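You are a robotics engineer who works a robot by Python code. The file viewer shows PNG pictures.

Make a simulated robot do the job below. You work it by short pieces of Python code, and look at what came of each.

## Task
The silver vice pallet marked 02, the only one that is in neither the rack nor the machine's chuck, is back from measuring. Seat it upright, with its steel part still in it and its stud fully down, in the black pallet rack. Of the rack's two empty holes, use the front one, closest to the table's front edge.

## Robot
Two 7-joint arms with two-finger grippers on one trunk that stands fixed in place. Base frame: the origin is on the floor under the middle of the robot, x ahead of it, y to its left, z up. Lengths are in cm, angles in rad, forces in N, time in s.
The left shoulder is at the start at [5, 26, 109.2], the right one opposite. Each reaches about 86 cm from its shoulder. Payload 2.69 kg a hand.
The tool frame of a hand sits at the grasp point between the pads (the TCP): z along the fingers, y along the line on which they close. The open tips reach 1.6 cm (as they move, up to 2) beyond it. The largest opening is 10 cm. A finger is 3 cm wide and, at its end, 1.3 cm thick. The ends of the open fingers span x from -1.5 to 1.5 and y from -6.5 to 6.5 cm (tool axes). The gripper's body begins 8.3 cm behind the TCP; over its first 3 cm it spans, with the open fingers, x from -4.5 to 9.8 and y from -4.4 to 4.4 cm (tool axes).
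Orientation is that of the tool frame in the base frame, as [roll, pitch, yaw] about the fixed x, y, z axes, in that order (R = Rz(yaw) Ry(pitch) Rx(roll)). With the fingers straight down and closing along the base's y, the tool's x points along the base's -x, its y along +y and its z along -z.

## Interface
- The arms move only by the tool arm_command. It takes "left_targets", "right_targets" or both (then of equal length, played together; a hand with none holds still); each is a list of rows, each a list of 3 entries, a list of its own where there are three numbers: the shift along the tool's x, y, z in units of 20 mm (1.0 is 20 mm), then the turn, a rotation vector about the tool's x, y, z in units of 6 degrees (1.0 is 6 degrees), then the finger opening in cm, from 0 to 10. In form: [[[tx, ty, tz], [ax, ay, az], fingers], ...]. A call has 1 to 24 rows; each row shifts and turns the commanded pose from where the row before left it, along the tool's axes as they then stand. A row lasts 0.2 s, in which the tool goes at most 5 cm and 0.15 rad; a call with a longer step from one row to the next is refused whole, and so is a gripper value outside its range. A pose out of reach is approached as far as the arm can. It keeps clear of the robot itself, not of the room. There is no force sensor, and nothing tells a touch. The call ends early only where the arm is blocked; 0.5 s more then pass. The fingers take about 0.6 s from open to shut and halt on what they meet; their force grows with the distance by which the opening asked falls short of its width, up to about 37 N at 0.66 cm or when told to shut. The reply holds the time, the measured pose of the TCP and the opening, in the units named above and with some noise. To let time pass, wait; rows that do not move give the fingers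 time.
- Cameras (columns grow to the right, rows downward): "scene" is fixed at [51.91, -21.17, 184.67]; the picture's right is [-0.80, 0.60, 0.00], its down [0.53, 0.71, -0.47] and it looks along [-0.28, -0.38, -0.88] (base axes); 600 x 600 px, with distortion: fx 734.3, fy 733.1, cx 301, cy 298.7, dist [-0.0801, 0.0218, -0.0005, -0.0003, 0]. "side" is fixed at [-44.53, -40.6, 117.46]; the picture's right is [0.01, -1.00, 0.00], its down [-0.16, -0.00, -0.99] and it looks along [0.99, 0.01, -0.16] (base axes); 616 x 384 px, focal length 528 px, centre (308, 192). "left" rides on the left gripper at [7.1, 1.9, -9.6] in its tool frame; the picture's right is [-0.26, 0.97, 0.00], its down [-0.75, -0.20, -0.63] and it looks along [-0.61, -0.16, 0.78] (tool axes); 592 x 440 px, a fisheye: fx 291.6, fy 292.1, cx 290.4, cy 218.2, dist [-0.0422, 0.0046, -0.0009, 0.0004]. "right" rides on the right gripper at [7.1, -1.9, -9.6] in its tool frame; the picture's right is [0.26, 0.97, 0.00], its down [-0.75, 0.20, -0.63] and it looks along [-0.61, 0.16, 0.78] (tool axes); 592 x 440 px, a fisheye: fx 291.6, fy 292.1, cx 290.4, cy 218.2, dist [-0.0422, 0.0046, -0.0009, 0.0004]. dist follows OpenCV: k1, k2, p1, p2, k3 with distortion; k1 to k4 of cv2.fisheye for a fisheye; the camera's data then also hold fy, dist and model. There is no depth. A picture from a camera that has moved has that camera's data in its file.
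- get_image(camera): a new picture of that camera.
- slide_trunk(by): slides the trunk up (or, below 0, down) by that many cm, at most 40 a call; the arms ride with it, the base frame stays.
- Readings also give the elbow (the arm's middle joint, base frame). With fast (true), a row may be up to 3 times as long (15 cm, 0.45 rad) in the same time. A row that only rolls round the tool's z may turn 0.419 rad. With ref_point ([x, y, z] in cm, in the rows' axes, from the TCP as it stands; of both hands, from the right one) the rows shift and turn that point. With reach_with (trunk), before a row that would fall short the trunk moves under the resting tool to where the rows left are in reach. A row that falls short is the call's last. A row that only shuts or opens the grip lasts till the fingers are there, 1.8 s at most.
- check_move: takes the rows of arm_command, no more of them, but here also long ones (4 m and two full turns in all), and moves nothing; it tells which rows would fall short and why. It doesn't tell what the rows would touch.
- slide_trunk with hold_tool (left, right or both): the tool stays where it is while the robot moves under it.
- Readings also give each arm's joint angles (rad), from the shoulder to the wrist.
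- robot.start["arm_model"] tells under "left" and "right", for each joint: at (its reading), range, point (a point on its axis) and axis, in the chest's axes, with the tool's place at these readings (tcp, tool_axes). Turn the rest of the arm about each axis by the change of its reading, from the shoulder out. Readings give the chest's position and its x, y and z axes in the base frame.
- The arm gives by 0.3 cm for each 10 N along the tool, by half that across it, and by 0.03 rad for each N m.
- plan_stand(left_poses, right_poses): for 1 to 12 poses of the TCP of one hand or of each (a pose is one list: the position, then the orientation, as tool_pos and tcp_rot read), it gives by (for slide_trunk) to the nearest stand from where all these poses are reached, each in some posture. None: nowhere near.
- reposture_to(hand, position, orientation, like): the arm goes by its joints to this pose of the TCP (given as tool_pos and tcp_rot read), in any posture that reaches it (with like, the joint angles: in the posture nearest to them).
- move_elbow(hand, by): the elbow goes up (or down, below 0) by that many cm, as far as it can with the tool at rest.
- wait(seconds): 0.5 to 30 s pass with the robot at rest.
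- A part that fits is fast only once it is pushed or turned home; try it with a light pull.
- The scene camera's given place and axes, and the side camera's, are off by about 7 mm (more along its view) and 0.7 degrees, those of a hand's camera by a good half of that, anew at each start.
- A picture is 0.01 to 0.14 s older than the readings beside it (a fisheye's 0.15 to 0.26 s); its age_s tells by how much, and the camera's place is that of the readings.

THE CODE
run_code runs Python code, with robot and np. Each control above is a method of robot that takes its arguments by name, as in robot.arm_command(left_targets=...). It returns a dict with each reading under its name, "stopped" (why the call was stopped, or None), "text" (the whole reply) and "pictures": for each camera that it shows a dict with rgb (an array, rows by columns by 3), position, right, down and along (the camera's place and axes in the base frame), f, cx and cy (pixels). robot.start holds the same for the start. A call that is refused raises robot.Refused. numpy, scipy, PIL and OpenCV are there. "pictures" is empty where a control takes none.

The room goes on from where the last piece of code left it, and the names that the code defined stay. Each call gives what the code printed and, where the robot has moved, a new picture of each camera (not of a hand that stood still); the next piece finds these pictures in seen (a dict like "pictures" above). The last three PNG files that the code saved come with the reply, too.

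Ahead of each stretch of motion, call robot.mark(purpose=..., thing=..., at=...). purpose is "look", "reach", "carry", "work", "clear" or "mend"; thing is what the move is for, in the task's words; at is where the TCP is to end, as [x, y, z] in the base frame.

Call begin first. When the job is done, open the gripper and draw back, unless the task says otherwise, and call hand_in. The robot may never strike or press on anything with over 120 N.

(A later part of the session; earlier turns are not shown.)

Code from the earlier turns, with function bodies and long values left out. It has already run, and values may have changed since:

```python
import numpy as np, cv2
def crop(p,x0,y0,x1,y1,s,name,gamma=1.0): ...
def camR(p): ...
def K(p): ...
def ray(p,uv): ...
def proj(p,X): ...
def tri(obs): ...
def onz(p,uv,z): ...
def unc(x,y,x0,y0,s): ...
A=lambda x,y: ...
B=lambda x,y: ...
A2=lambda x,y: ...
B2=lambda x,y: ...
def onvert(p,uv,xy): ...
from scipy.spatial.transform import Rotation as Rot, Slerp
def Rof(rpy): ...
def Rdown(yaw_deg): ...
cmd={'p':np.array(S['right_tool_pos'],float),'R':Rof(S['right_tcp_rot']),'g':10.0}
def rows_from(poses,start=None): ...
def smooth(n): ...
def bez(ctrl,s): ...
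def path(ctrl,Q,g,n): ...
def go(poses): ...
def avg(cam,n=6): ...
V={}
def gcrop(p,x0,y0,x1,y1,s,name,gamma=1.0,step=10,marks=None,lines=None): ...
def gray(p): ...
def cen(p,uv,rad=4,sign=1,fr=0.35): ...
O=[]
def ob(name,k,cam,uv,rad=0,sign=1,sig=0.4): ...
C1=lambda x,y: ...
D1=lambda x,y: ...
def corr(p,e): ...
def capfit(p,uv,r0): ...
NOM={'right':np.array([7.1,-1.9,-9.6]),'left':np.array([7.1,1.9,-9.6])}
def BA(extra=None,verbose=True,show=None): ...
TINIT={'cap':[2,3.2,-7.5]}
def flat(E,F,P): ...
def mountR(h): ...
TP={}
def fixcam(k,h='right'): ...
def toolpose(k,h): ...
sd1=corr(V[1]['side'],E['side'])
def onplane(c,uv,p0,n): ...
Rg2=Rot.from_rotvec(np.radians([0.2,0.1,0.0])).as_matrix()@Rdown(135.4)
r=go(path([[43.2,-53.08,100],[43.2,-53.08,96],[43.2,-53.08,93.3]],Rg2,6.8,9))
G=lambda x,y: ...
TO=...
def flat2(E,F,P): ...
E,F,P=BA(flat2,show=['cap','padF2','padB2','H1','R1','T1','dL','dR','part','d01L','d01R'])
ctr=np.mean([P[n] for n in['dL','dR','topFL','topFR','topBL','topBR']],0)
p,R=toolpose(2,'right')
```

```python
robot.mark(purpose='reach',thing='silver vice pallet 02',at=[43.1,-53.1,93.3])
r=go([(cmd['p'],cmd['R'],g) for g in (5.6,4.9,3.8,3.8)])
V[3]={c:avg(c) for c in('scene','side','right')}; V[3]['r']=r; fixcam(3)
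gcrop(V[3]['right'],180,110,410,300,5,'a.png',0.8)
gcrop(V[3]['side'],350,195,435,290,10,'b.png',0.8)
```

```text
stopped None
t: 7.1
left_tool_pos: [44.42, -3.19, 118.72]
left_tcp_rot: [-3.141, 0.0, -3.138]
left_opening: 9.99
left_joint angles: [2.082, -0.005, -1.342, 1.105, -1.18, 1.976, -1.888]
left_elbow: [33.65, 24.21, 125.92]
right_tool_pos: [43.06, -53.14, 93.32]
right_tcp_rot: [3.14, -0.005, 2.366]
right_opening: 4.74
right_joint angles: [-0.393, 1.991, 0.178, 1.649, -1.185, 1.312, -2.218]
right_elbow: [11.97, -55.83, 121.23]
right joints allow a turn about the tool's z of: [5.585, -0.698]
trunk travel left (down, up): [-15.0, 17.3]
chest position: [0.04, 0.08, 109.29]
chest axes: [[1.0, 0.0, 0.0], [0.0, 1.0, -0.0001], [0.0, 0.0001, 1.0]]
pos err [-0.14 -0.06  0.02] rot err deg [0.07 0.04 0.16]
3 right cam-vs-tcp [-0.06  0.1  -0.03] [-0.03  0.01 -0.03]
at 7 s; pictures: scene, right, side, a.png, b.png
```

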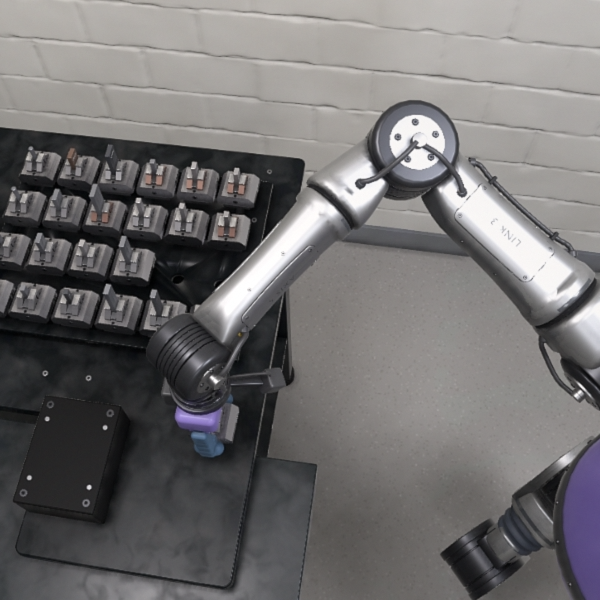

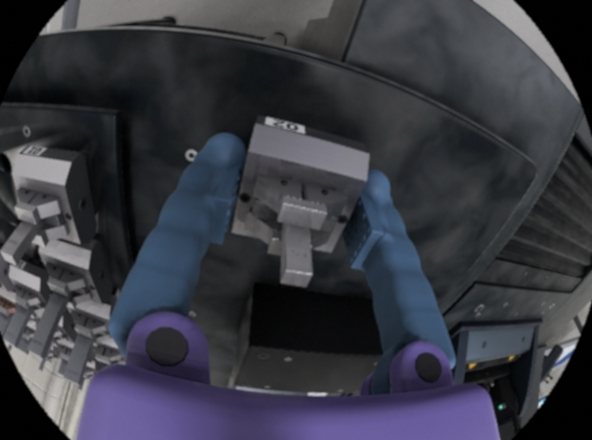

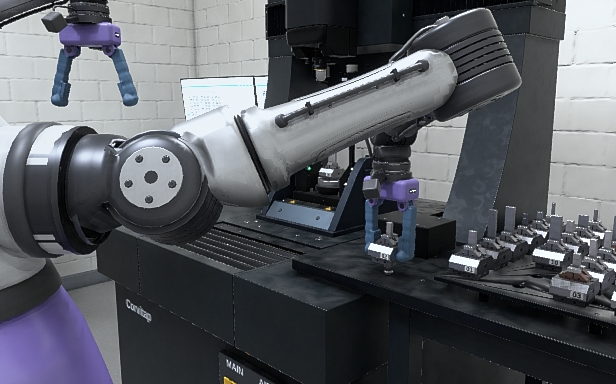

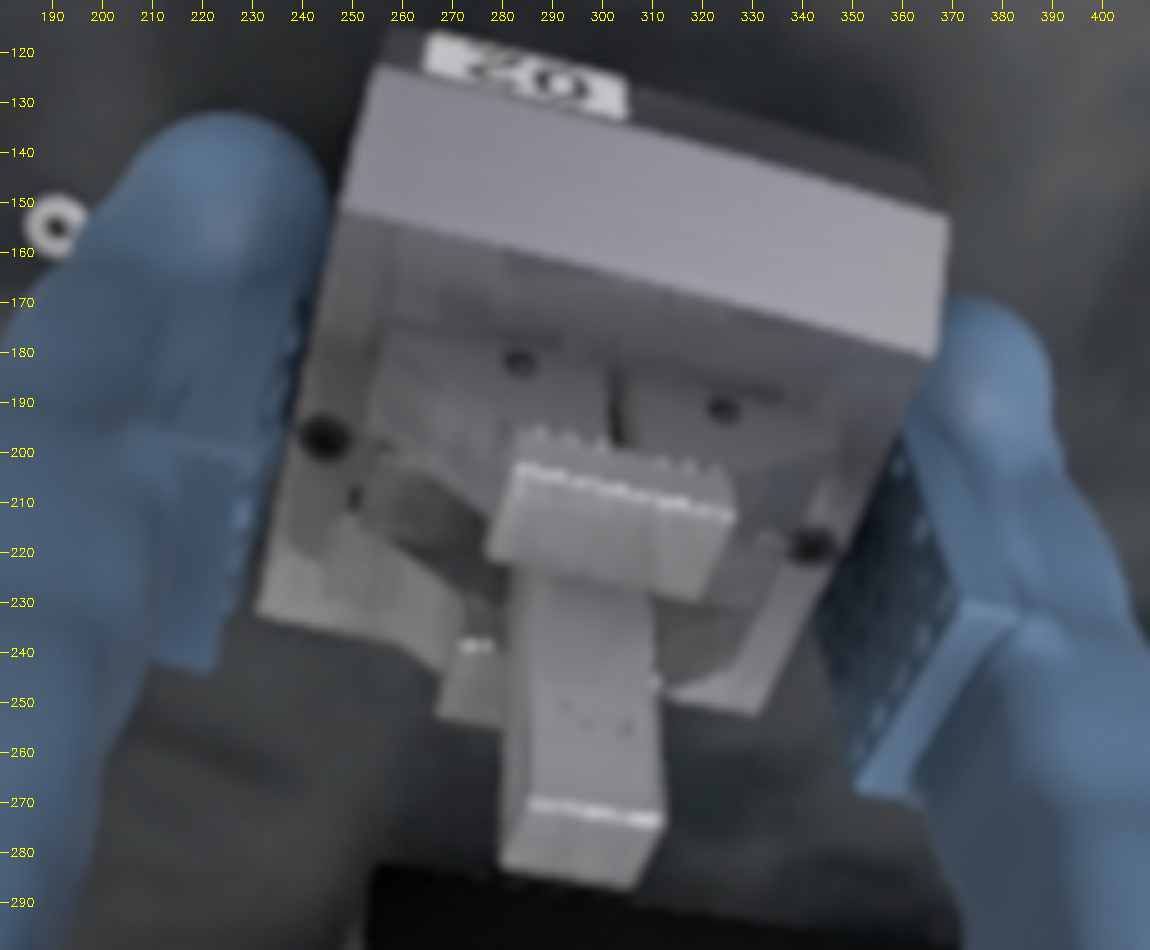

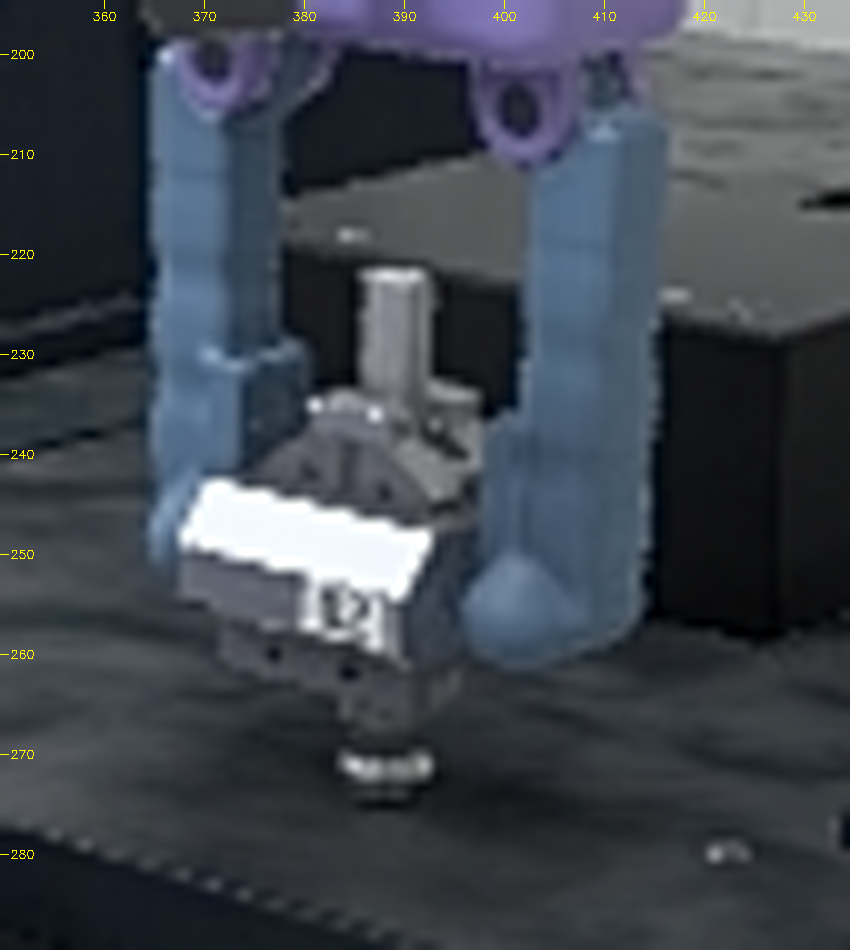

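```python
def arcpath(ctrl,Q,g,n):
    ss=np.linspace(0,1,400);C=np.array([bez([cmd['p']]+list(ctrl),s) for s in ss])
    L=np.r_[0,np.cumsum(np.linalg.norm(np.diff(C,axis=0),axis=1))]
    sl=Slerp([0,1],Rot.from_matrix([cmd['R'],Q]))
    return [(np.array([np.interp(s*L[-1],L,C[:,i]) for i in range(3)]),sl(min(s,1)).as_matrix(),g) for s in smooth(n)]
H=np.array([30.38,-70.72])
Rh=Rot.from_rotvec(np.radians([0.1,0.05,0.0])).as_matrix()@Rdown(135.1)
ps=arcpath([[43.2,-53.08,104],[43.2,-53.08,109],[37,-61,108],[H[0],H[1],109.5],[H[0],H[1],103.2]],Rh,3.8,20)
c01=np.array([35.85,-65.27]);U=np.array([.7071,.7071]);W=np.array([-.7071,.7071])
prev=cmd['p'];ok=True
for q,_,_ in ps:
    d=q[:2]-c01;print(q,'step %.1f'%np.linalg.norm(q-prev),'u %.1f w %.1f stud z %.1f'%(d@U,d@W,q[2]-5.65));prev=q
    if abs(d@U)<5.5 and q[2]-5.65<99: ok=False
print(ok,robot.check_move(right_targets=rows_from(ps))['text'])
if ok:
    robot.mark(purpose='carry',thing='silver vice pallet 02',at=[H[0],H[1],93.5])
    r=go(ps)
    V[4]={c:avg(c) for c in('scene','side','right')}; V[4]['r']=r; fixcam(4)
    gcrop(V[4]['right'],100,20,500,300,3,'a.png',0.7,step=20)
    gcrop(V[4]['side'],440,170,616,320,6,'b.png',0.8)
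```

```text
[ 43.2  -53.08  93.51] step 0.2 u 13.8 w 3.4 stud z 87.9
[ 43.2  -53.08  94.14] step 0.6 u 13.8 w 3.4 stud z 88.5
[ 43.2  -53.08  95.17] step 1.0 u 13.8 w 3.4 stud z 89.5
[ 43.18 -53.1   96.58] step 1.4 u 13.8 w 3.4 stud z 90.9
[ 43.13 -53.17  98.33] step 1.8 u 13.7 w 3.4 stud z 92.7
[ 42.99 -53.35 100.37] step 2.1 u 13.5 w 3.4 stud z 94.7
[ 42.62 -53.83 102.58] step 2.3 u 12.9 w 3.3 stud z 96.9
[ 41.85 -54.86 104.7 ] step 2.5 u 11.6 w 3.1 stud z 99.1
[ 40.6  -56.52 106.28] step 2.6 u 9.5 w 2.8 stud z 100.6
[ 39.1  -58.54 107.21] step 2.7 u 7.1 w 2.5 stud z 101.6
[ 37.53 -60.67 107.68] step 2.7 u 4.4 w 2.1 stud z 102.0
[ 35.99 -62.79 107.82] step 2.6 u 1.9 w 1.7 stud z 102.2
[ 34.54 -64.81 107.72] step 2.5 u -0.6 w 1.3 stud z 102.1
[ 33.22 -66.66 107.39] step 2.3 u -2.8 w 0.9 stud z 101.7
[ 32.09 -68.27 106.82] step 2.0 u -4.8 w 0.5 stud z 101.2
[ 31.2  -69.53 106.  ] step 1.7 u -6.3 w 0.3 stud z 100.4
[ 30.65 -70.32 104.98] step 1.4 u -7.2 w 0.1 stud z 99.3
[ 30.43 -70.64 104.03] step 1.0 u -7.6 w 0.0 stud z 98.4
[ 30.38 -70.72 103.41] step 0.6 u -7.7 w 0.0 stud z 97.8
[ 30.38 -70.72 103.2 ] step 0.2 u -7.7 w 0.0 stud z 97.5
True every row is in reach
stopped None
t: 11.6
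left_tool_pos: [44.44, -3.24, 118.71]
left_tcp_rot: [-3.141, 0.0, -3.138]
left_opening: 9.99
left_joint angles: [2.08, -0.003, -1.342, 1.108, -1.18, 1.974, -1.887]
left_elbow: [33.75, 23.91, 125.7]
right_tool_pos: [30.33, -70.72, 103.17]
right_tcp_rot: [-3.138, -0.004, 2.355]
right_opening: 4.74
right_joint angles: [0.501, 1.916, -0.469, 1.34, -1.29, 1.696, -2.733]
right_elbow: [1.78, -57.25, 119.22]
right joints allow a turn about the tool's z of: [6.283, -0.175]
trunk travel left (down, up): [-15.0, 17.3]
chest position: [0.03, -0.02, 109.3]
chest axes: [[1.0, 0.0, -0.0002], [0.0, 1.0, 0.0005], [0.0002, -0.0005, 1.0]]
pos err [-0.05  0.   -0.03] rot err deg [-0.08  0.26 -0.17]
4 right cam-vs-tcp [-0.07  0.11  0.06] [ 0.13 -0.05  0.03]
at 12 s; pictures: scene, right, side, a.png, b.png
```

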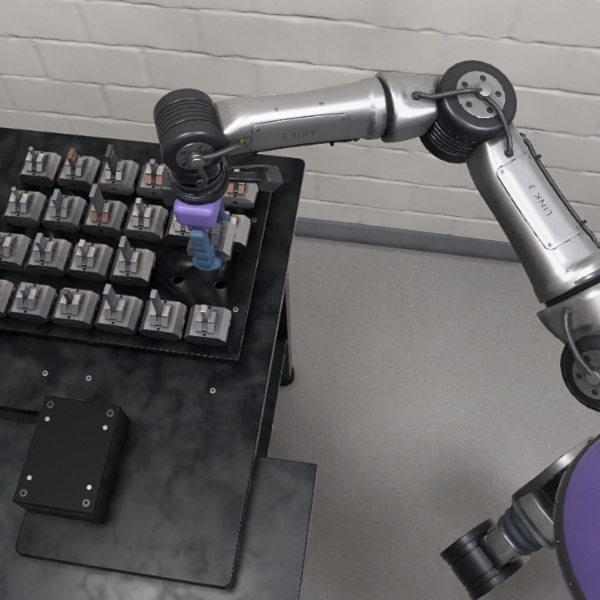

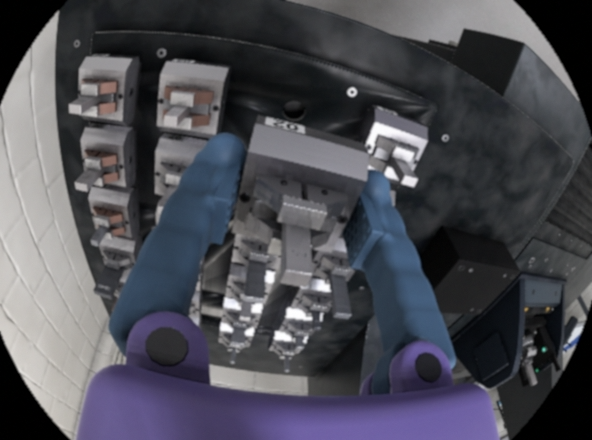

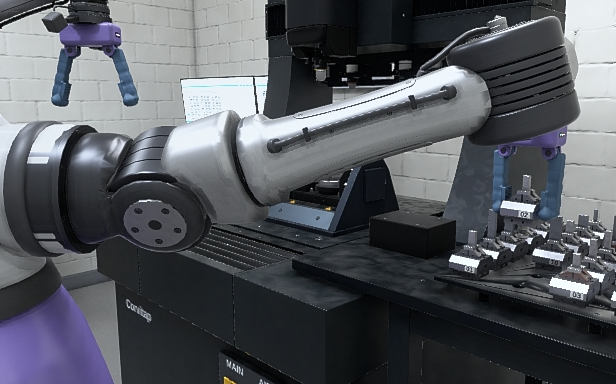

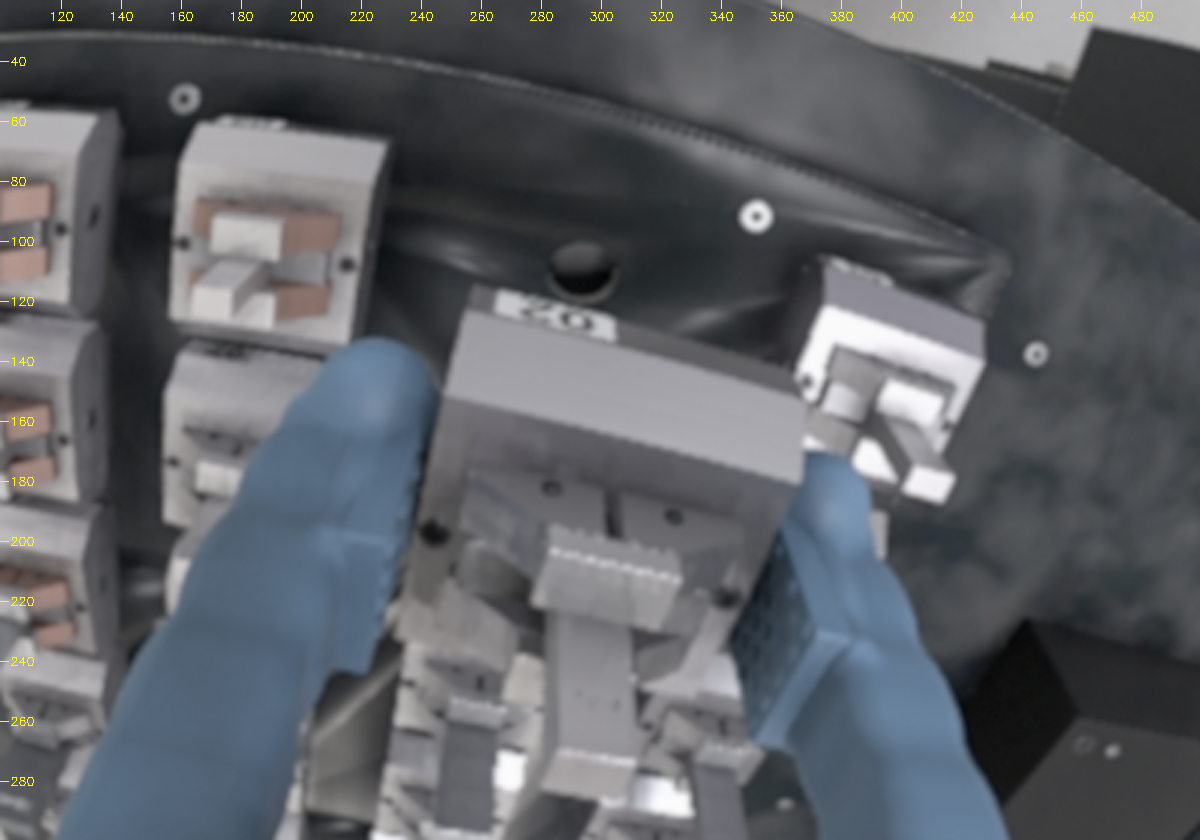

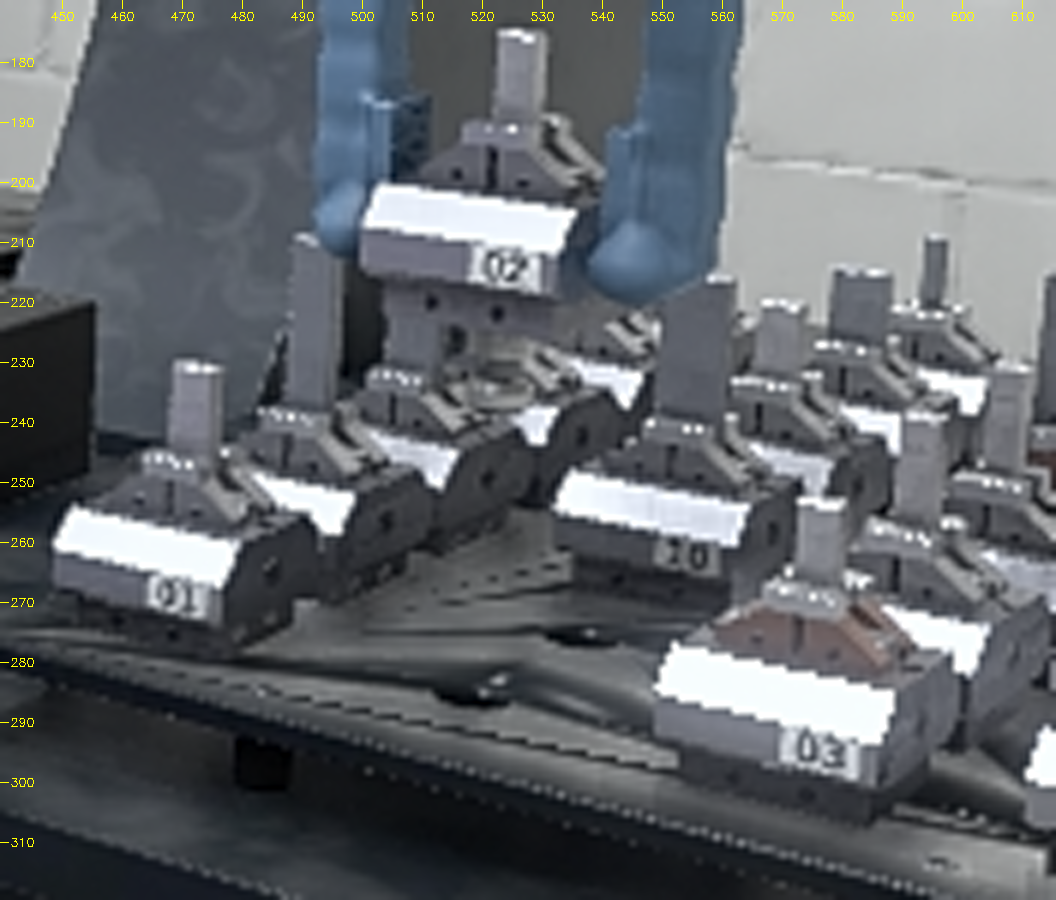

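```python
gcrop(V[4]['right'],268,88,320,132,18,'a.png',0.55,step=5)
gcrop(V[0]['scene'],195,200,260,345,7,'b.png',0.7)
gcrop(V[4]['right'],60,35,240,145,6,'c.png',0.8)
```

```text
at 12 s; pictures: a.png, b.png, c.png
```

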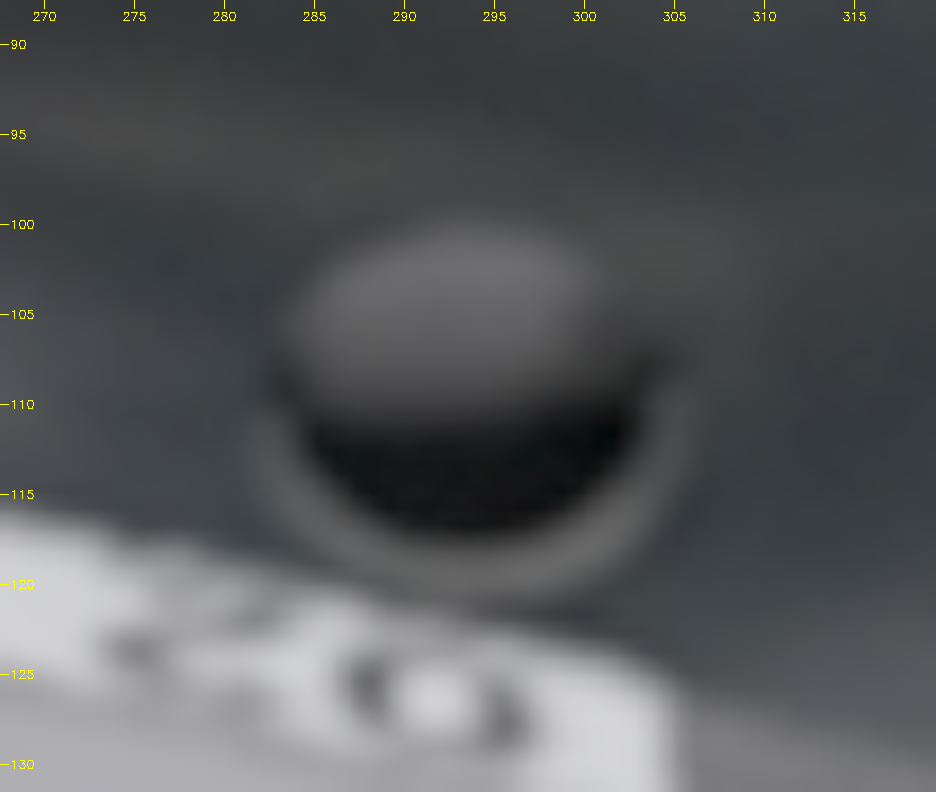

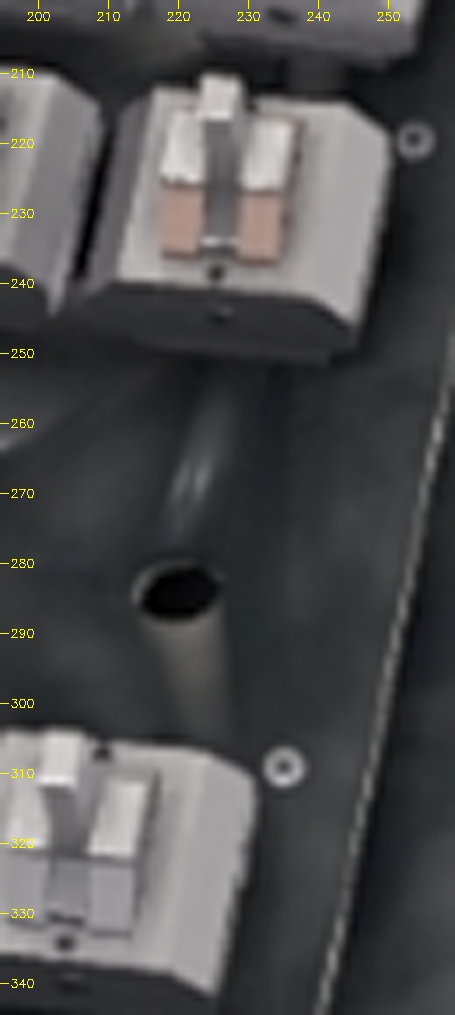

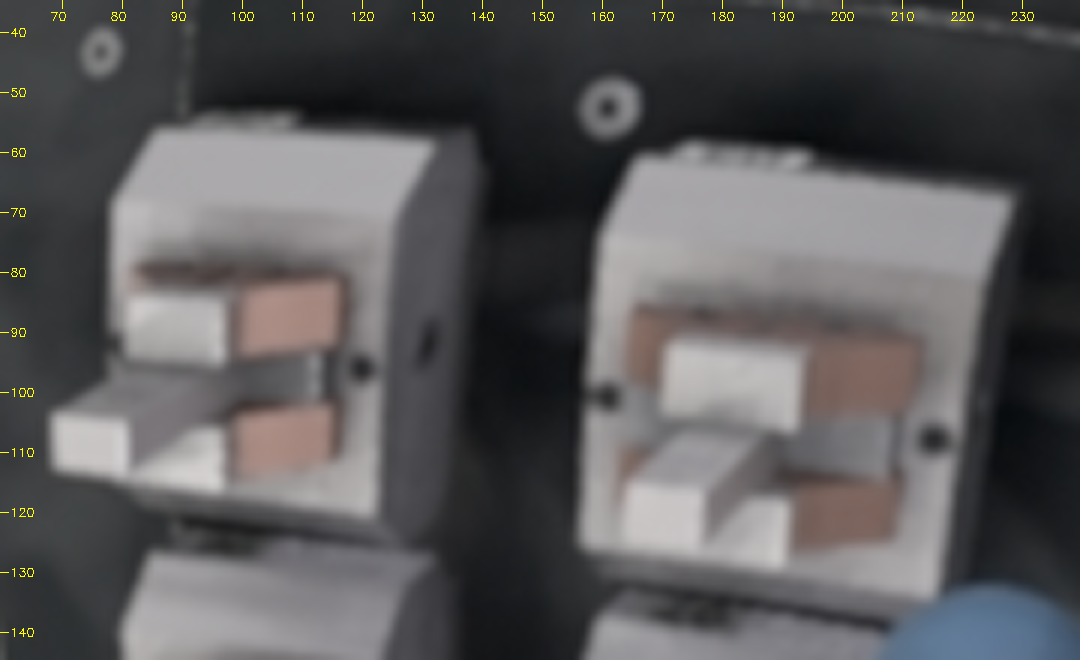

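```python
O[:]=[o for o in O if not(o[0]=='H1' and o[2] in('right','side'))]
O[:]=[o for o in O if not(o[0] in('H1','H2'))]
ob('H1',0,'scene',(219.8,284.0),sig=.5);ob('H1',4,'right',(293.6,109.8),sig=.6);ob('H1',0,'side',(518.7,285.2),sig=1.0)
ob('H2',0,'scene',A(288,245),0,sig=.5);ob('H2',0,'side',B(787,344),0,sig=.7)
ob('R1',4,'right',(351.5,91.5),7);ob('R2',4,'right',(161,52.3),7);ob('T1',4,'right',(444.5,137.3),6);ob('B1',4,'right',(470,269.5),4)
ob('T4',4,'right',(76.3,43.2),5);ob('T4',0,'scene',(269,171),3)
ob('T1',3,'right',(190.7,154.8),sig=.6)
ob('d01R',4,'right',(368,146.5),2,-1,sig=.6);ob('d01L',4,'right',(415,161.3),sig=1);ob('d01L',2,'right',(68,216.3),sig=.7)
ob('d03L',4,'right',(215.2,108),3,-1);ob('d03L',0,'scene',(225.5,238.4));ob('d03L',1,'right',(24.3,121.5),sig=1)
ob('d03R',4,'right',(160.6,100.6),sig=.5);ob('d03R',0,'scene',(230.5,213.7),sig=1)
ob('p03',4,'right',(170.3,120.5),sig=.6);ob('p03',0,'scene',(226,213.3));ob('p03',0,'side',(576.5,253.3))
ob('p01',4,'right',(408.5,181),sig=.7)
def flat3(E,F,P):
    z=np.array([P[n][2] for n in['d01L','d01R','d03L','d03R']])
    return np.r_[flat2(E,F,P),(z-z.mean())/.03,(P['T4'][2]-P['T1'][2])/.03,(P['H1'][2]-P['R1'][2]+.05)/.05]
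E,F,P=BA(flat3,show=['cap','H1','H2','R1','R2','T1','dL','dR','part','d01L','d01R','d03L','d03R','p01','p03'])
c01=(P['d01L']+P['d01R'])/2;c03=(P['d03L']+P['d03R'])/2
print('c01',c01,'c03',c03,'mid',(c01+c03)/2,'row dir',np.degrees(np.arctan2(*(c01-c03)[1::-1])))
# held pallet in the tool frame
ctr=np.mean([P[n] for n in['dL','dR','topFL','topFR','topBL','topBR']],0)
p2,R2=toolpose(2,'right');p4,R4=toolpose(4,'right')
for k in (2,3,4):
    c=corr(V[k]['right'],E['right']);p,R=toolpose(k,'right')
    a=cen(V[k]['right'],(245,197.5),7,-1);b=cen(V[k]['right'],(284,182.5),4,-1);d=cen(V[k]['right'],(324,192),4,-1)
    print(k,a,b,d,R.T@(onplane(c,a,p,R[:,2])-p))
c4=corr(V[4]['right'],E['right']+F[4]);c4n=corr(V[4]['right'],E['right'])
print('hole (nominal pose)',onz(c4n,(293.6,109.8),P['H1'][2]),'tcp',p4,'tool z',R4[:,2]*100,'F4',F[4])
print('stud tip now',p4+R4@(R2.T@(ctr+[0,0,-5.65]-p2)+[0.03,-0.03,0]))
```

```text
0 scene rms 0.28 [('d03R', [-0.2, 1.1])]
0 side rms 0.45 [('T1', [1.0, -0.4]), ('H1', [-1.0, 0.8])]
0 right rms 0.18 []
1 right rms 0.29 []
0 left rms 0.13 []
2 right rms 0.31 [('RC', [-0.8, 0.9])]
4 right rms 0.19 []
3 right rms 0.42 []
tool padF2 -1 right 2 right [-0.08  0.64]
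tool padF2 1 right 2 right [-0.   -0.65]
scene [-0.39  0.42  1.03] [-0.11  0.08 -0.26] +- [0.31 0.28 0.25] [0.15 0.17 0.12]
side [-0.11  0.05 -0.87] [ 0.31  0.42 -0.09] +- [0.25 0.24 0.1 ] [0.13 0.15 0.05]
right [-0.23  0.06 -0.08] [ 0.14 -0.17  0.02] +- [0.02 0.12 0.14] [0.1  0.09 0.08]
left [ 0.04  0.01 -0.15] [-0.03  0.27 -0.22] +- [0.03 0.12 0.14] [0.16 0.07 0.13]
cap [ 1.25  3.21 -7.35] [0.07 0.03 0.17]
H1 [ 30.26 -70.63  90.29] [0.08 0.07 0.18]
H2 [ 34.86 -75.2   90.29] [0.1  0.1  0.18]
R1 [ 30.99 -65.78  90.35] [0.07 0.06 0.17]
R2 [ 19.93 -76.79  90.34] [0.08 0.08 0.18]
T1 [ 40.12 -58.46  87.84] [0.07 0.06 0.18]
dL [ 44.53 -51.57  93.4 ] [0.08 0.05 0.18]
dR [ 41.56 -54.57  93.4 ] [0.07 0.06 0.18]
part [ 43.05 -53.04  97.15] [0.09 0.07 0.18]
d01L [ 37.27 -63.61  93.66] [0.07 0.07 0.18]
d01R [ 34.36 -66.68  93.67] [0.07 0.07 0.18]
d03L [ 26.25 -74.65  93.67] [0.07 0.07 0.18]
d03R [ 23.34 -77.69  93.67] [0.08 0.08 0.18]
p01 [ 35.83 -65.18  97.48] [0.07 0.06 0.18]
p03 [ 24.82 -76.18  96.99] [0.07 0.07 0.18]
c01 [ 35.82 -65.15  93.66] c03 [ 24.8  -76.17  93.67] mid [ 30.31 -70.66  93.67] row dir 45.00685604254386
2 [245.07 198.44] [284.22 182.79] [324.05 192.24] [-0.05 -2.11  0.  ]
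3 [244.58 197.4 ] [283.28 181.52] [324.1  191.04] [-0.   -2.14 -0.  ]
4 [244.08 197.5 ] [283.15 181.51] [324.11 191.29] [-0.02 -2.16 -0.  ]
hole (nominal pose) [ 30.2  -70.54  90.29] tcp [ 30.32 -70.7  103.18] tool z [  -0.48    0.18 -100.  ] F4 [-0.04  0.02  0.01  0.    0.    0.  ]
stud tip now [ 30.28 -70.64  97.62]
at 12 s; pictures: none, as the robot has not moved
```

```python
robot.mark(purpose='carry',thing='silver vice pallet 02',at=[30.3,-70.66,93.55])
Rh2=Rot.from_rotvec(np.radians([0.2,0.0,0.0])).as_matrix()@Rdown(135.2)
r=go(path([[30.35,-70.66,99],[30.35,-70.66,96.4]],Rh2,3.8,7))
V[5]={c:avg(c) for c in('scene','side','right')}; V[5]['r']=r; fixcam(5)
gcrop(V[5]['right'],60,20,500,300,2,'a.png',0.7,step=20)
gcrop(V[5]['side'],485,235,560,300,14,'b.png',0.7,step=5)
```

```text
stopped None
t: 13.4
left_tool_pos: [44.44, -3.25, 118.71]
left_tcp_rot: [-3.141, -0.002, -3.138]
left_opening: 9.99
left_joint angles: [2.08, -0.003, -1.342, 1.108, -1.18, 1.974, -1.887]
left_elbow: [33.75, 23.91, 125.7]
right_tool_pos: [30.34, -70.72, 96.5]
right_tcp_rot: [-3.138, -0.004, 2.355]
right_opening: 4.74
right_joint angles: [0.569, 1.904, -0.703, 1.419, -1.279, 1.515, -2.717]
right_elbow: [1.04, -57.61, 118.17]
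right joints allow a turn about the tool's z of: [6.283, -0.175]
trunk travel left (down, up): [-15.0, 17.3]
chest position: [0.03, -0.02, 109.3]
chest axes: [[1.0, 0.0, -0.0003], [0.0, 1.0, 0.0006], [0.0003, -0.0006, 1.0]]
pos err [-0.01 -0.06  0.1 ] rot err deg [-0.18  0.31 -0.27]
5 right cam-vs-tcp [-0.02  0.06 -0.15] [-0.04 -0.08 -0.01]
at 13 s; pictures: scene, right, side, a.png, b.png
```

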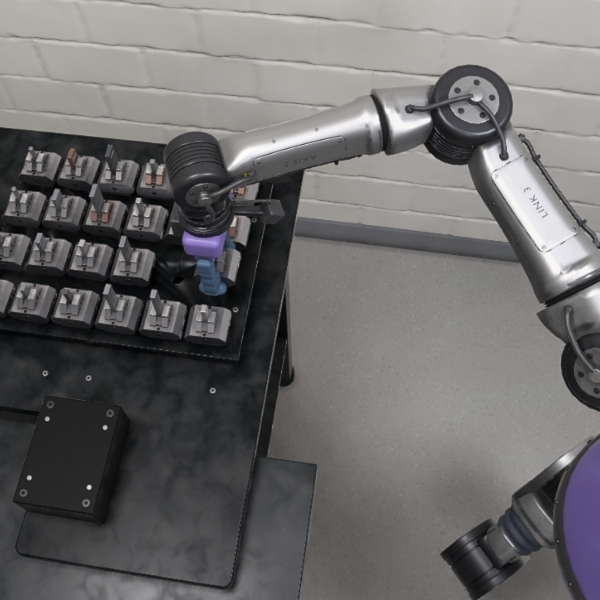

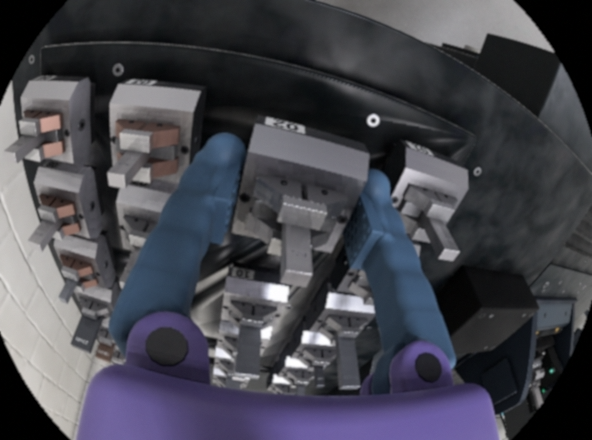

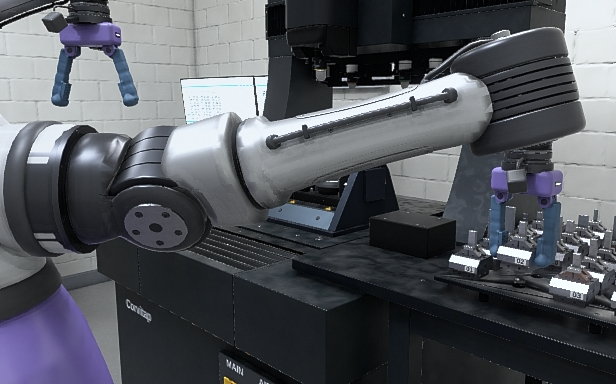

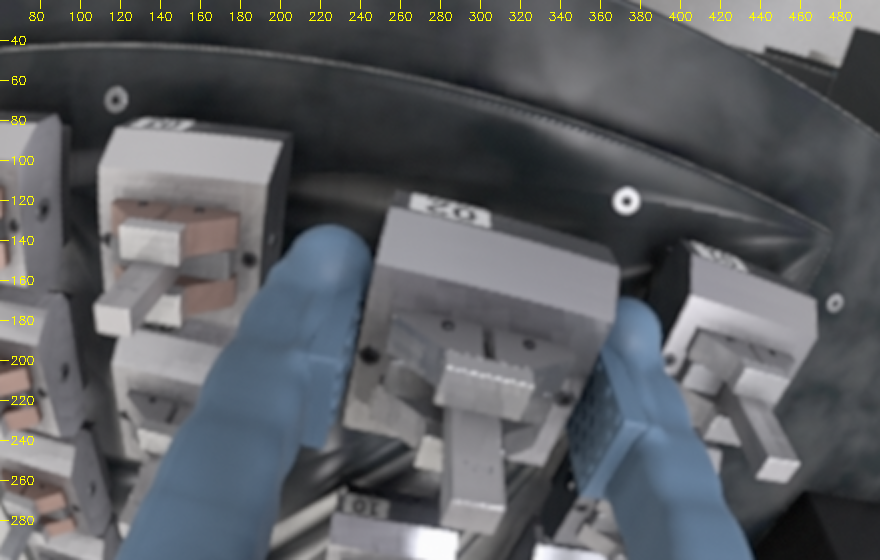

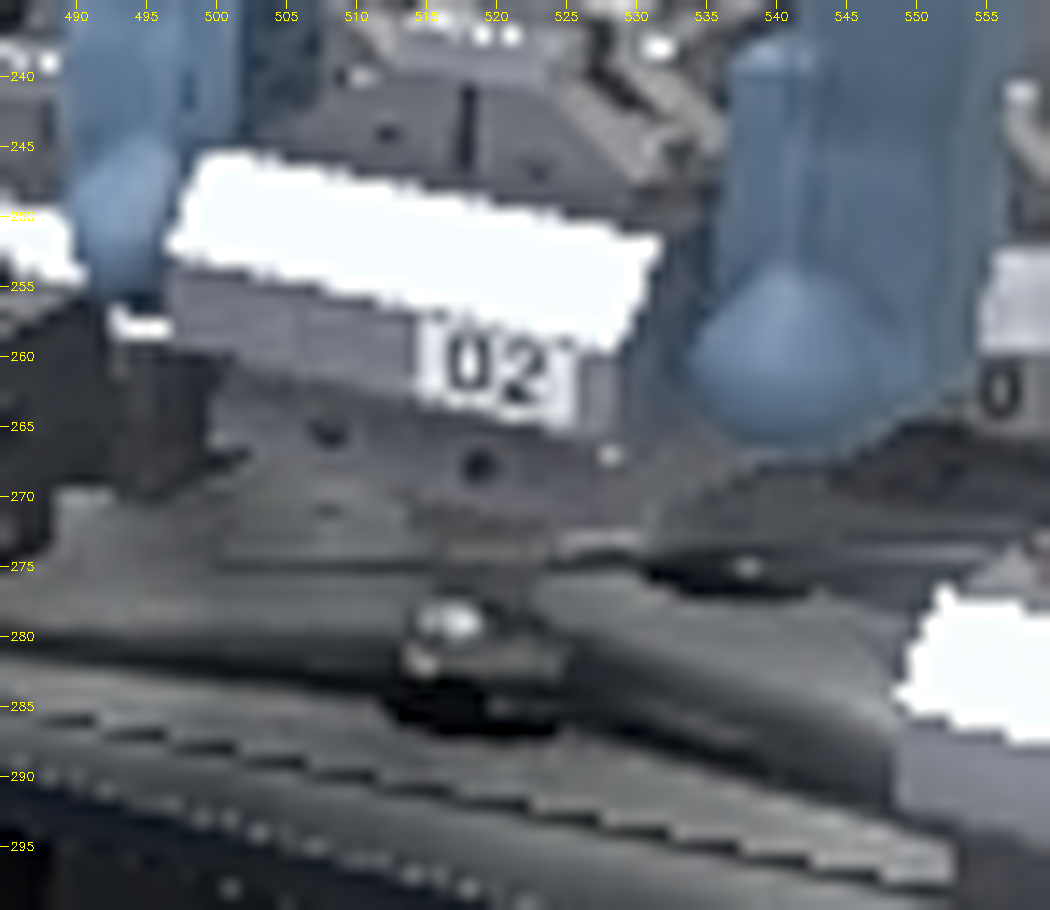

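```python
ob('R1',5,'right',(373,120.3),8);ob('R2',5,'right',(117.7,69.5),8);ob('T1',5,'right',(477.5,171),6);ob('T4',5,'right',(31.5,59.5),5)
ob('d03L',5,'right',(184,149.3),4,-1);ob('d01R',5,'right',(394.5,199.5),3,-1,sig=.6);ob('p03',5,'right',(116,179.5),sig=.8);ob('p01',5,'right',(449,254),sig=.8)
E,F,P=BA(flat3,show=['H1','d01L','d03L','dL'])
ctr=np.mean([P[n] for n in['dL','dR','topFL','topFR','topBL','topBR']],0)
def held(k):
    # stud axis and hole, both through the camera's fitted pose
    c=corr(V[k]['right'],E['right']+F[k]);c2=corr(V[2]['right'],E['right']+F[2]);out=[]
    for dz in (0,-5.56):
        x=camR(c2)@(ctr+[0,0,dz]+R2@[0.03,-0.04,0]-c2['position']);out.append(c['position']+camR(c).T@x)
    return out
print('body top, stud tip',held(5));print('hole',P['H1'],'mid',(P['d01L']+P['d01R']+P['d03L']+P['d03R'])/4)
print(cen(V[5]['right'],(245,197.5),7,-1),cen(V[5]['right'],(284,182.5),4,-1),cen(V[5]['right'],(324,192),4,-1))
```

```text
0 scene rms 0.29 [('d03R', [-0.2, 1.1])]
0 side rms 0.45 [('T1', [1.0, -0.4]), ('H1', [-1.0, 0.9])]
0 right rms 0.18 []
1 right rms 0.29 []
0 left rms 0.13 []
2 right rms 0.31 [('RC', [-0.9, 0.9])]
4 right rms 0.19 []
3 right rms 0.38 []
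5 right rms 0.25 []
tool padF2 -1 right 2 right [-0.11  0.64]
tool padF2 1 right 2 right [-0.04 -0.64]
scene [-0.39  0.48  1.06] [-0.15  0.08 -0.25] +- [0.3  0.28 0.24] [0.15 0.17 0.12]
side [-0.08  0.01 -0.85] [ 0.33  0.45 -0.08] +- [0.24 0.24 0.09] [0.13 0.14 0.05]
right [-0.23  0.06 -0.08] [ 0.15 -0.18  0.03] +- [0.02 0.12 0.14] [0.1  0.08 0.07]
left [ 0.03  0.01 -0.16] [-0.04  0.28 -0.21] +- [0.03 0.12 0.14] [0.16 0.07 0.13]
H1 [ 30.26 -70.62  90.31] [0.08 0.07 0.18]
d01L [ 37.27 -63.6   93.68] [0.07 0.07 0.17]
d03L [ 26.25 -74.64  93.68] [0.07 0.06 0.18]
dL [ 44.52 -51.57  93.42] [0.08 0.05 0.18]
body top, stud tip [array([ 30.26, -70.7 ,  96.56]), array([ 30.25, -70.73,  91.  ])]
hole [ 30.26 -70.62  90.31] mid [ 30.31 -70.65  93.68]
[244.15 197.43] [283.29 181.57] [324.12 191.38]
at 13 s; pictures: none, as the robot has not moved
```

```python
robot.mark(purpose='carry',thing='silver vice pallet 02',at=[30.3,-70.65,93.55])
r=go(path([[30.37,-70.57,96.0],[30.37,-70.58,95.0],[30.37,-70.58,93.35]],Rh2,3.8,9))
V[6]={c:avg(c) for c in('scene','side','right')}; V[6]['r']=r; fixcam(6)
gcrop(V[6]['right'],60,60,500,340,2,'a.png',0.7,step=20)
gcrop(V[6]['side'],440,225,616,320,6,'b.png',0.7,step=10)
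print(cen(V[6]['right'],(245,197.5),7,-1),cen(V[6]['right'],(284,182.5),4,-1),cen(V[6]['right'],(324,192),4,-1))
```

```text
stopped None
t: 15.5
left_tool_pos: [44.44, -3.23, 118.71]
left_tcp_rot: [-3.141, 0.0, -3.138]
left_opening: 9.99
left_joint angles: [2.08, -0.003, -1.342, 1.108, -1.18, 1.974, -1.887]
left_elbow: [33.75, 23.91, 125.7]
right_tool_pos: [30.34, -70.66, 93.42]
right_tcp_rot: [-3.138, -0.004, 2.355]
right_opening: 4.74
right_joint angles: [0.571, 1.892, -0.778, 1.438, -1.279, 1.436, -2.712]
right_elbow: [1.36, -57.67, 117.73]
right joints allow a turn about the tool's z of: [6.283, -0.175]
trunk travel left (down, up): [-15.0, 17.3]
chest position: [0.03, -0.01, 109.31]
chest axes: [[1.0, 0.0, -0.0002], [0.0, 1.0, 0.0004], [0.0002, -0.0004, 1.0]]
pos err [-0.03 -0.08  0.07] rot err deg [-0.18  0.31 -0.27]
6 right cam-vs-tcp [ 0.1   0.08 -0.07] [-0.01 -0.    0.01]
[244.09 197.38] [283.28 181.6 ] [324.16 191.42]
at 16 s; pictures: scene, right, side, a.png, b.png
```

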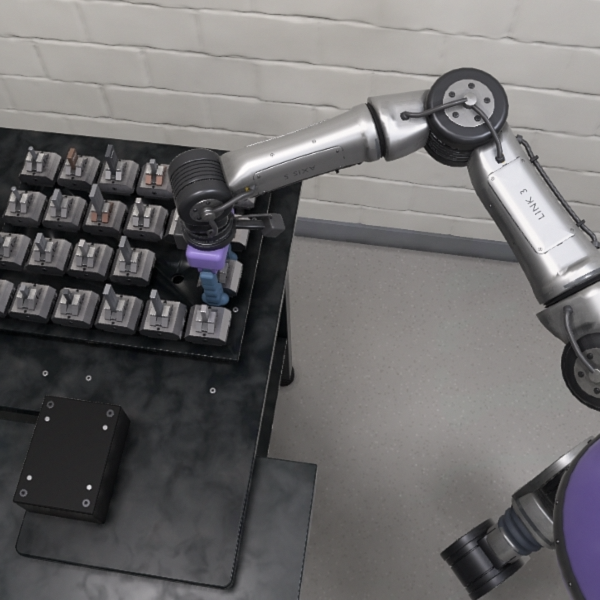

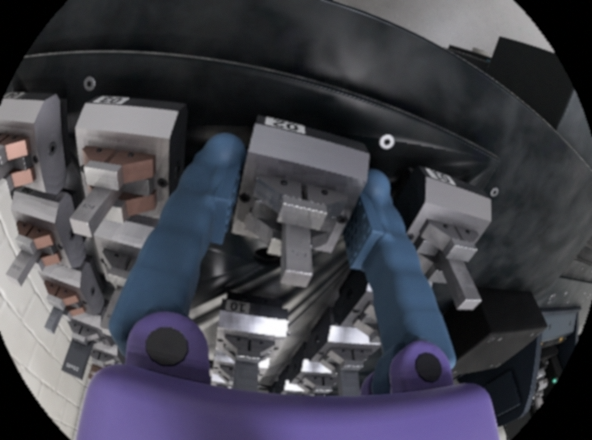

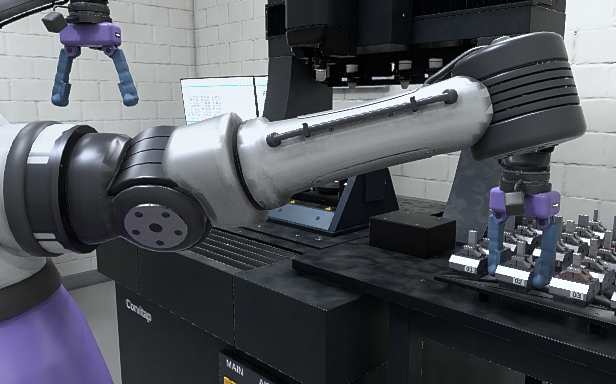

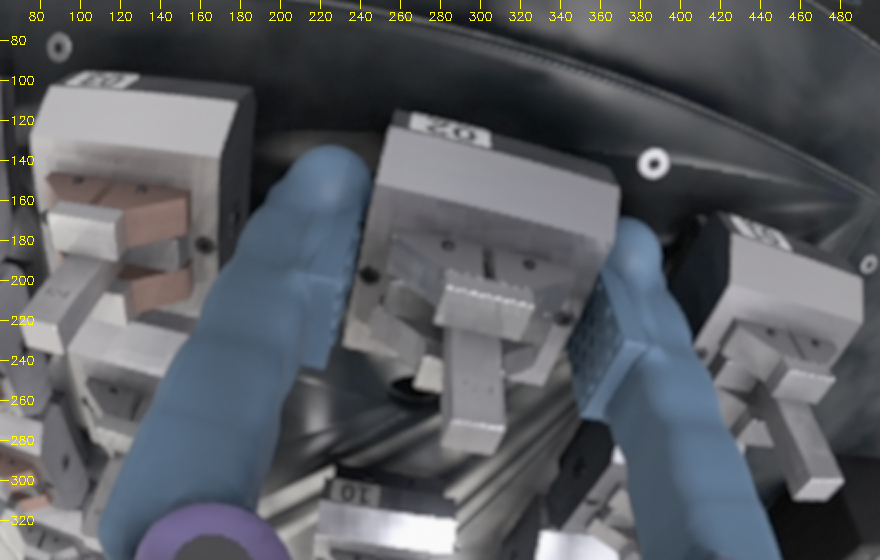

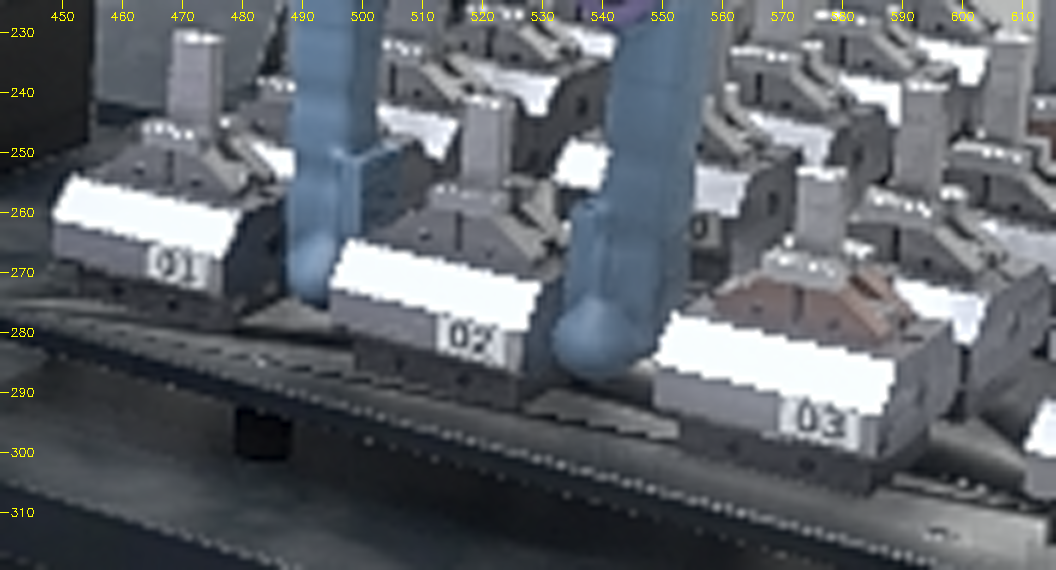

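```python
ob('R1',6,'right',(386.5,141.5),9);ob('R2',6,'right',(89.5,83),9);ob('T1',6,'right',(494,191.5),6)
ob('d03L',6,'right',(162,182),5,-1);ob('p03',6,'right',(81.5,227),sig=1);ob('p01',6,'right',(468.5,304),sig=1)
E,F,P=BA(flat3,show=['H1','d01L','d03L','dL'])
ctr=np.mean([P[n] for n in['dL','dR','topFL','topFR','topBL','topBR']],0)
print('body top, stud tip',held(6),'F6',F[6]);print('hole',P['H1'],'mid',(P['d01L']+P['d01R']+P['d03L']+P['d03R'])/4)
def band(p):
    # centre of the bright front chamfer of each pallet in the side picture
    g=p['f32'].min(2);out=[]
    for (x0,x1,y0,y1) in[(453,476,250,271),(500,526,261,281),(555,585,273,296)]:
        w=np.clip((g[y0:y1,x0:x1]-170)/75,0,1);yy,xx=np.mgrid[y0:y1,x0:x1]
        yc=(w*yy).sum(0)/w.sum(0);out.append((xx[0].mean(),np.median(yc-0.225*(xx[0]-xx[0].mean()))))
    a,b,c=out;return out,b[1]-(a[1]+(c[1]-a[1])*(b[0]-a[0])/(c[0]-a[0]))
print(band(V[6]['side']))
gcrop(V[6]['side'],485,255,560,305,14,'b.png',0.6,step=5)
```

```text
0 scene rms 0.29 [('d03R', [-0.2, 1.1])]
0 side rms 0.45 [('T1', [1.0, -0.4]), ('H1', [-1.0, 0.9])]
0 right rms 0.18 []
1 right rms 0.29 []
0 left rms 0.13 []
2 right rms 0.31 [('RC', [-0.9, 1.0])]
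4 right rms 0.18 []
3 right rms 0.43 []
5 right rms 0.26 []
6 right rms 0.31 []
tool padF2 -1 right 2 right [-0.13  0.64]
tool padF2 1 right 2 right [-0.07 -0.64]
tool padB2 -1 right 2 right [-0.63  0.41]
scene [-0.38  0.46  1.06] [-0.13  0.09 -0.24] +- [0.3  0.28 0.23] [0.15 0.16 0.12]
side [-0.06  0.03 -0.84] [ 0.32  0.46 -0.08] +- [0.24 0.24 0.09] [0.13 0.14 0.05]
right [-0.24  0.06 -0.08] [ 0.16 -0.2   0.03] +- [0.02 0.12 0.14] [0.1  0.08 0.06]
left [ 0.03  0.   -0.16] [-0.03  0.27 -0.21] +- [0.03 0.12 0.14] [0.16 0.07 0.13]
H1 [ 30.27 -70.62  90.3 ] [0.08 0.07 0.18]
d01L [ 37.28 -63.6   93.66] [0.07 0.07 0.17]
d03L [ 26.27 -74.64  93.67] [0.06 0.06 0.18]
dL [ 44.53 -51.56  93.41] [0.08 0.05 0.18]
body top, stud tip [array([ 30.27, -70.64,  93.55]), array([ 30.25, -70.67,  87.99])] F6 [-0.01  0.   -0.03  0.    0.   -0.  ]
hole [ 30.27 -70.62  90.3 ] mid [ 30.32 -70.65  93.67]
([(np.float64(464.0), np.float64(260.7336798539861)), (np.float64(512.5), np.float64(272.296227190083)), (np.float64(569.5), np.float64(285.3625))], np.float64(0.2402935248962308))
at 16 s; pictures: b.png
```

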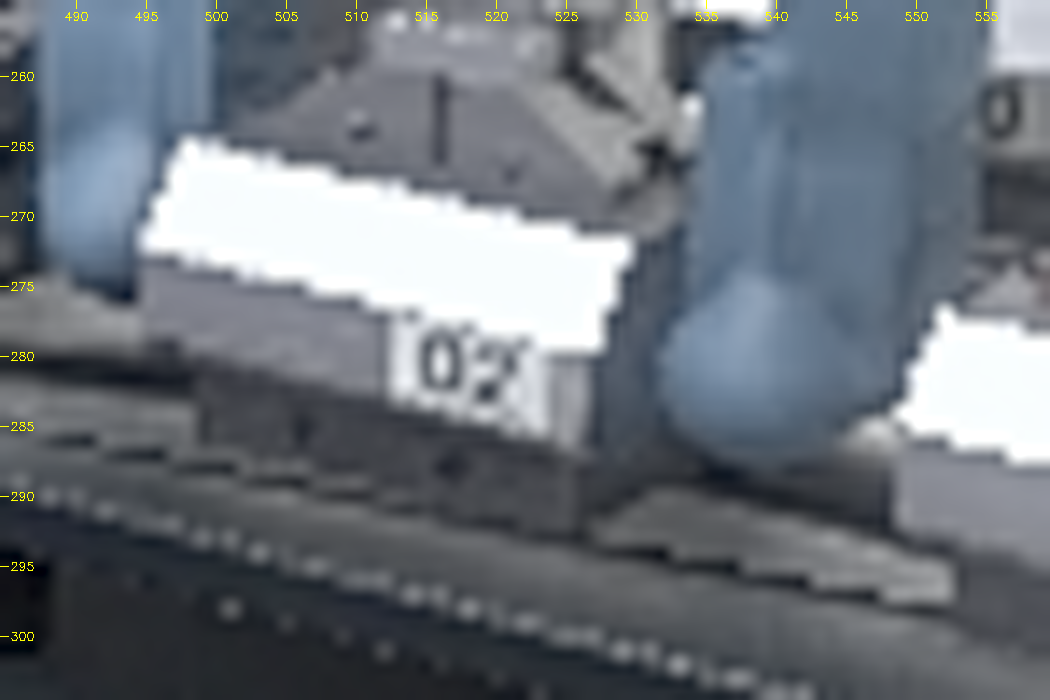

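```python
robot.mark(purpose='work',thing='silver vice pallet 02',at=[30.35,-70.65,93.2])
r=go(path([[30.37,-70.58,93.1]],Rh2,3.8,2))
V[7]={c:avg(c) for c in('side','right')}; V[7]['r']=r; fixcam(7)
print(band(V[6]['side']));print(band(V[7]['side']))
for k in (6,7):
    c=V[k]['right'];print(k,cen(c,(245,197.5),7,-1),cen(c,(284,182.5),4,-1),cen(c,(386.5,141.5),9),cen(c,(89.5,83),9),cen(c,(162,182),5,-1))
```

```text
stopped None
t: 16.1
left_tool_pos: [44.42, -3.18, 118.72]
left_tcp_rot: [-3.141, 0.0, -3.138]
left_opening: 9.99
left_joint angles: [2.08, -0.003, -1.342, 1.11, -1.18, 1.974, -1.887]
left_elbow: [33.75, 23.91, 125.7]
right_tool_pos: [30.34, -70.67, 93.41]
right_tcp_rot: [-3.137, -0.004, 2.355]
right_opening: 4.74
right_joint angles: [0.569, 1.89, -0.777, 1.435, -1.281, 1.436, -2.712]
right_elbow: [1.76, -57.87, 118.07]
right joints allow a turn about the tool's z of: [6.283, -0.175]
trunk travel left (down, up): [-15.0, 17.3]
chest position: [0.01, 0.03, 109.31]
chest axes: [[1.0, 0.0, 0.0], [0.0, 1.0, -0.0002], [0.0, 0.0002, 1.0]]
pos err [-0.03 -0.09  0.31] rot err deg [-0.22  0.35 -0.27]
7 right cam-vs-tcp [ 0.11  0.08 -0.07] [-0.07  0.07  0.  ]
([(np.float64(464.0), np.float64(260.7336798539861)), (np.float64(512.5), np.float64(272.296227190083)), (np.float64(569.5), np.float64(285.3625))], np.float64(0.2402935248962308))
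([(np.float64(464.0), np.float64(260.7380072009989)), (np.float64(512.5), np.float64(272.3109798457393)), (np.float64(569.5), np.float64(285.3625))], np.float64(0.2527081826403901))
6 [244.09 197.38] [283.28 181.6 ] [386.57 140.88] [90.09 82.41] [161.75 182.38]
7 [244.11 197.43] [283.28 181.54] [386.99 140.82] [90.39 82.22] [161.84 181.97]
at 16 s; pictures: scene, side
```

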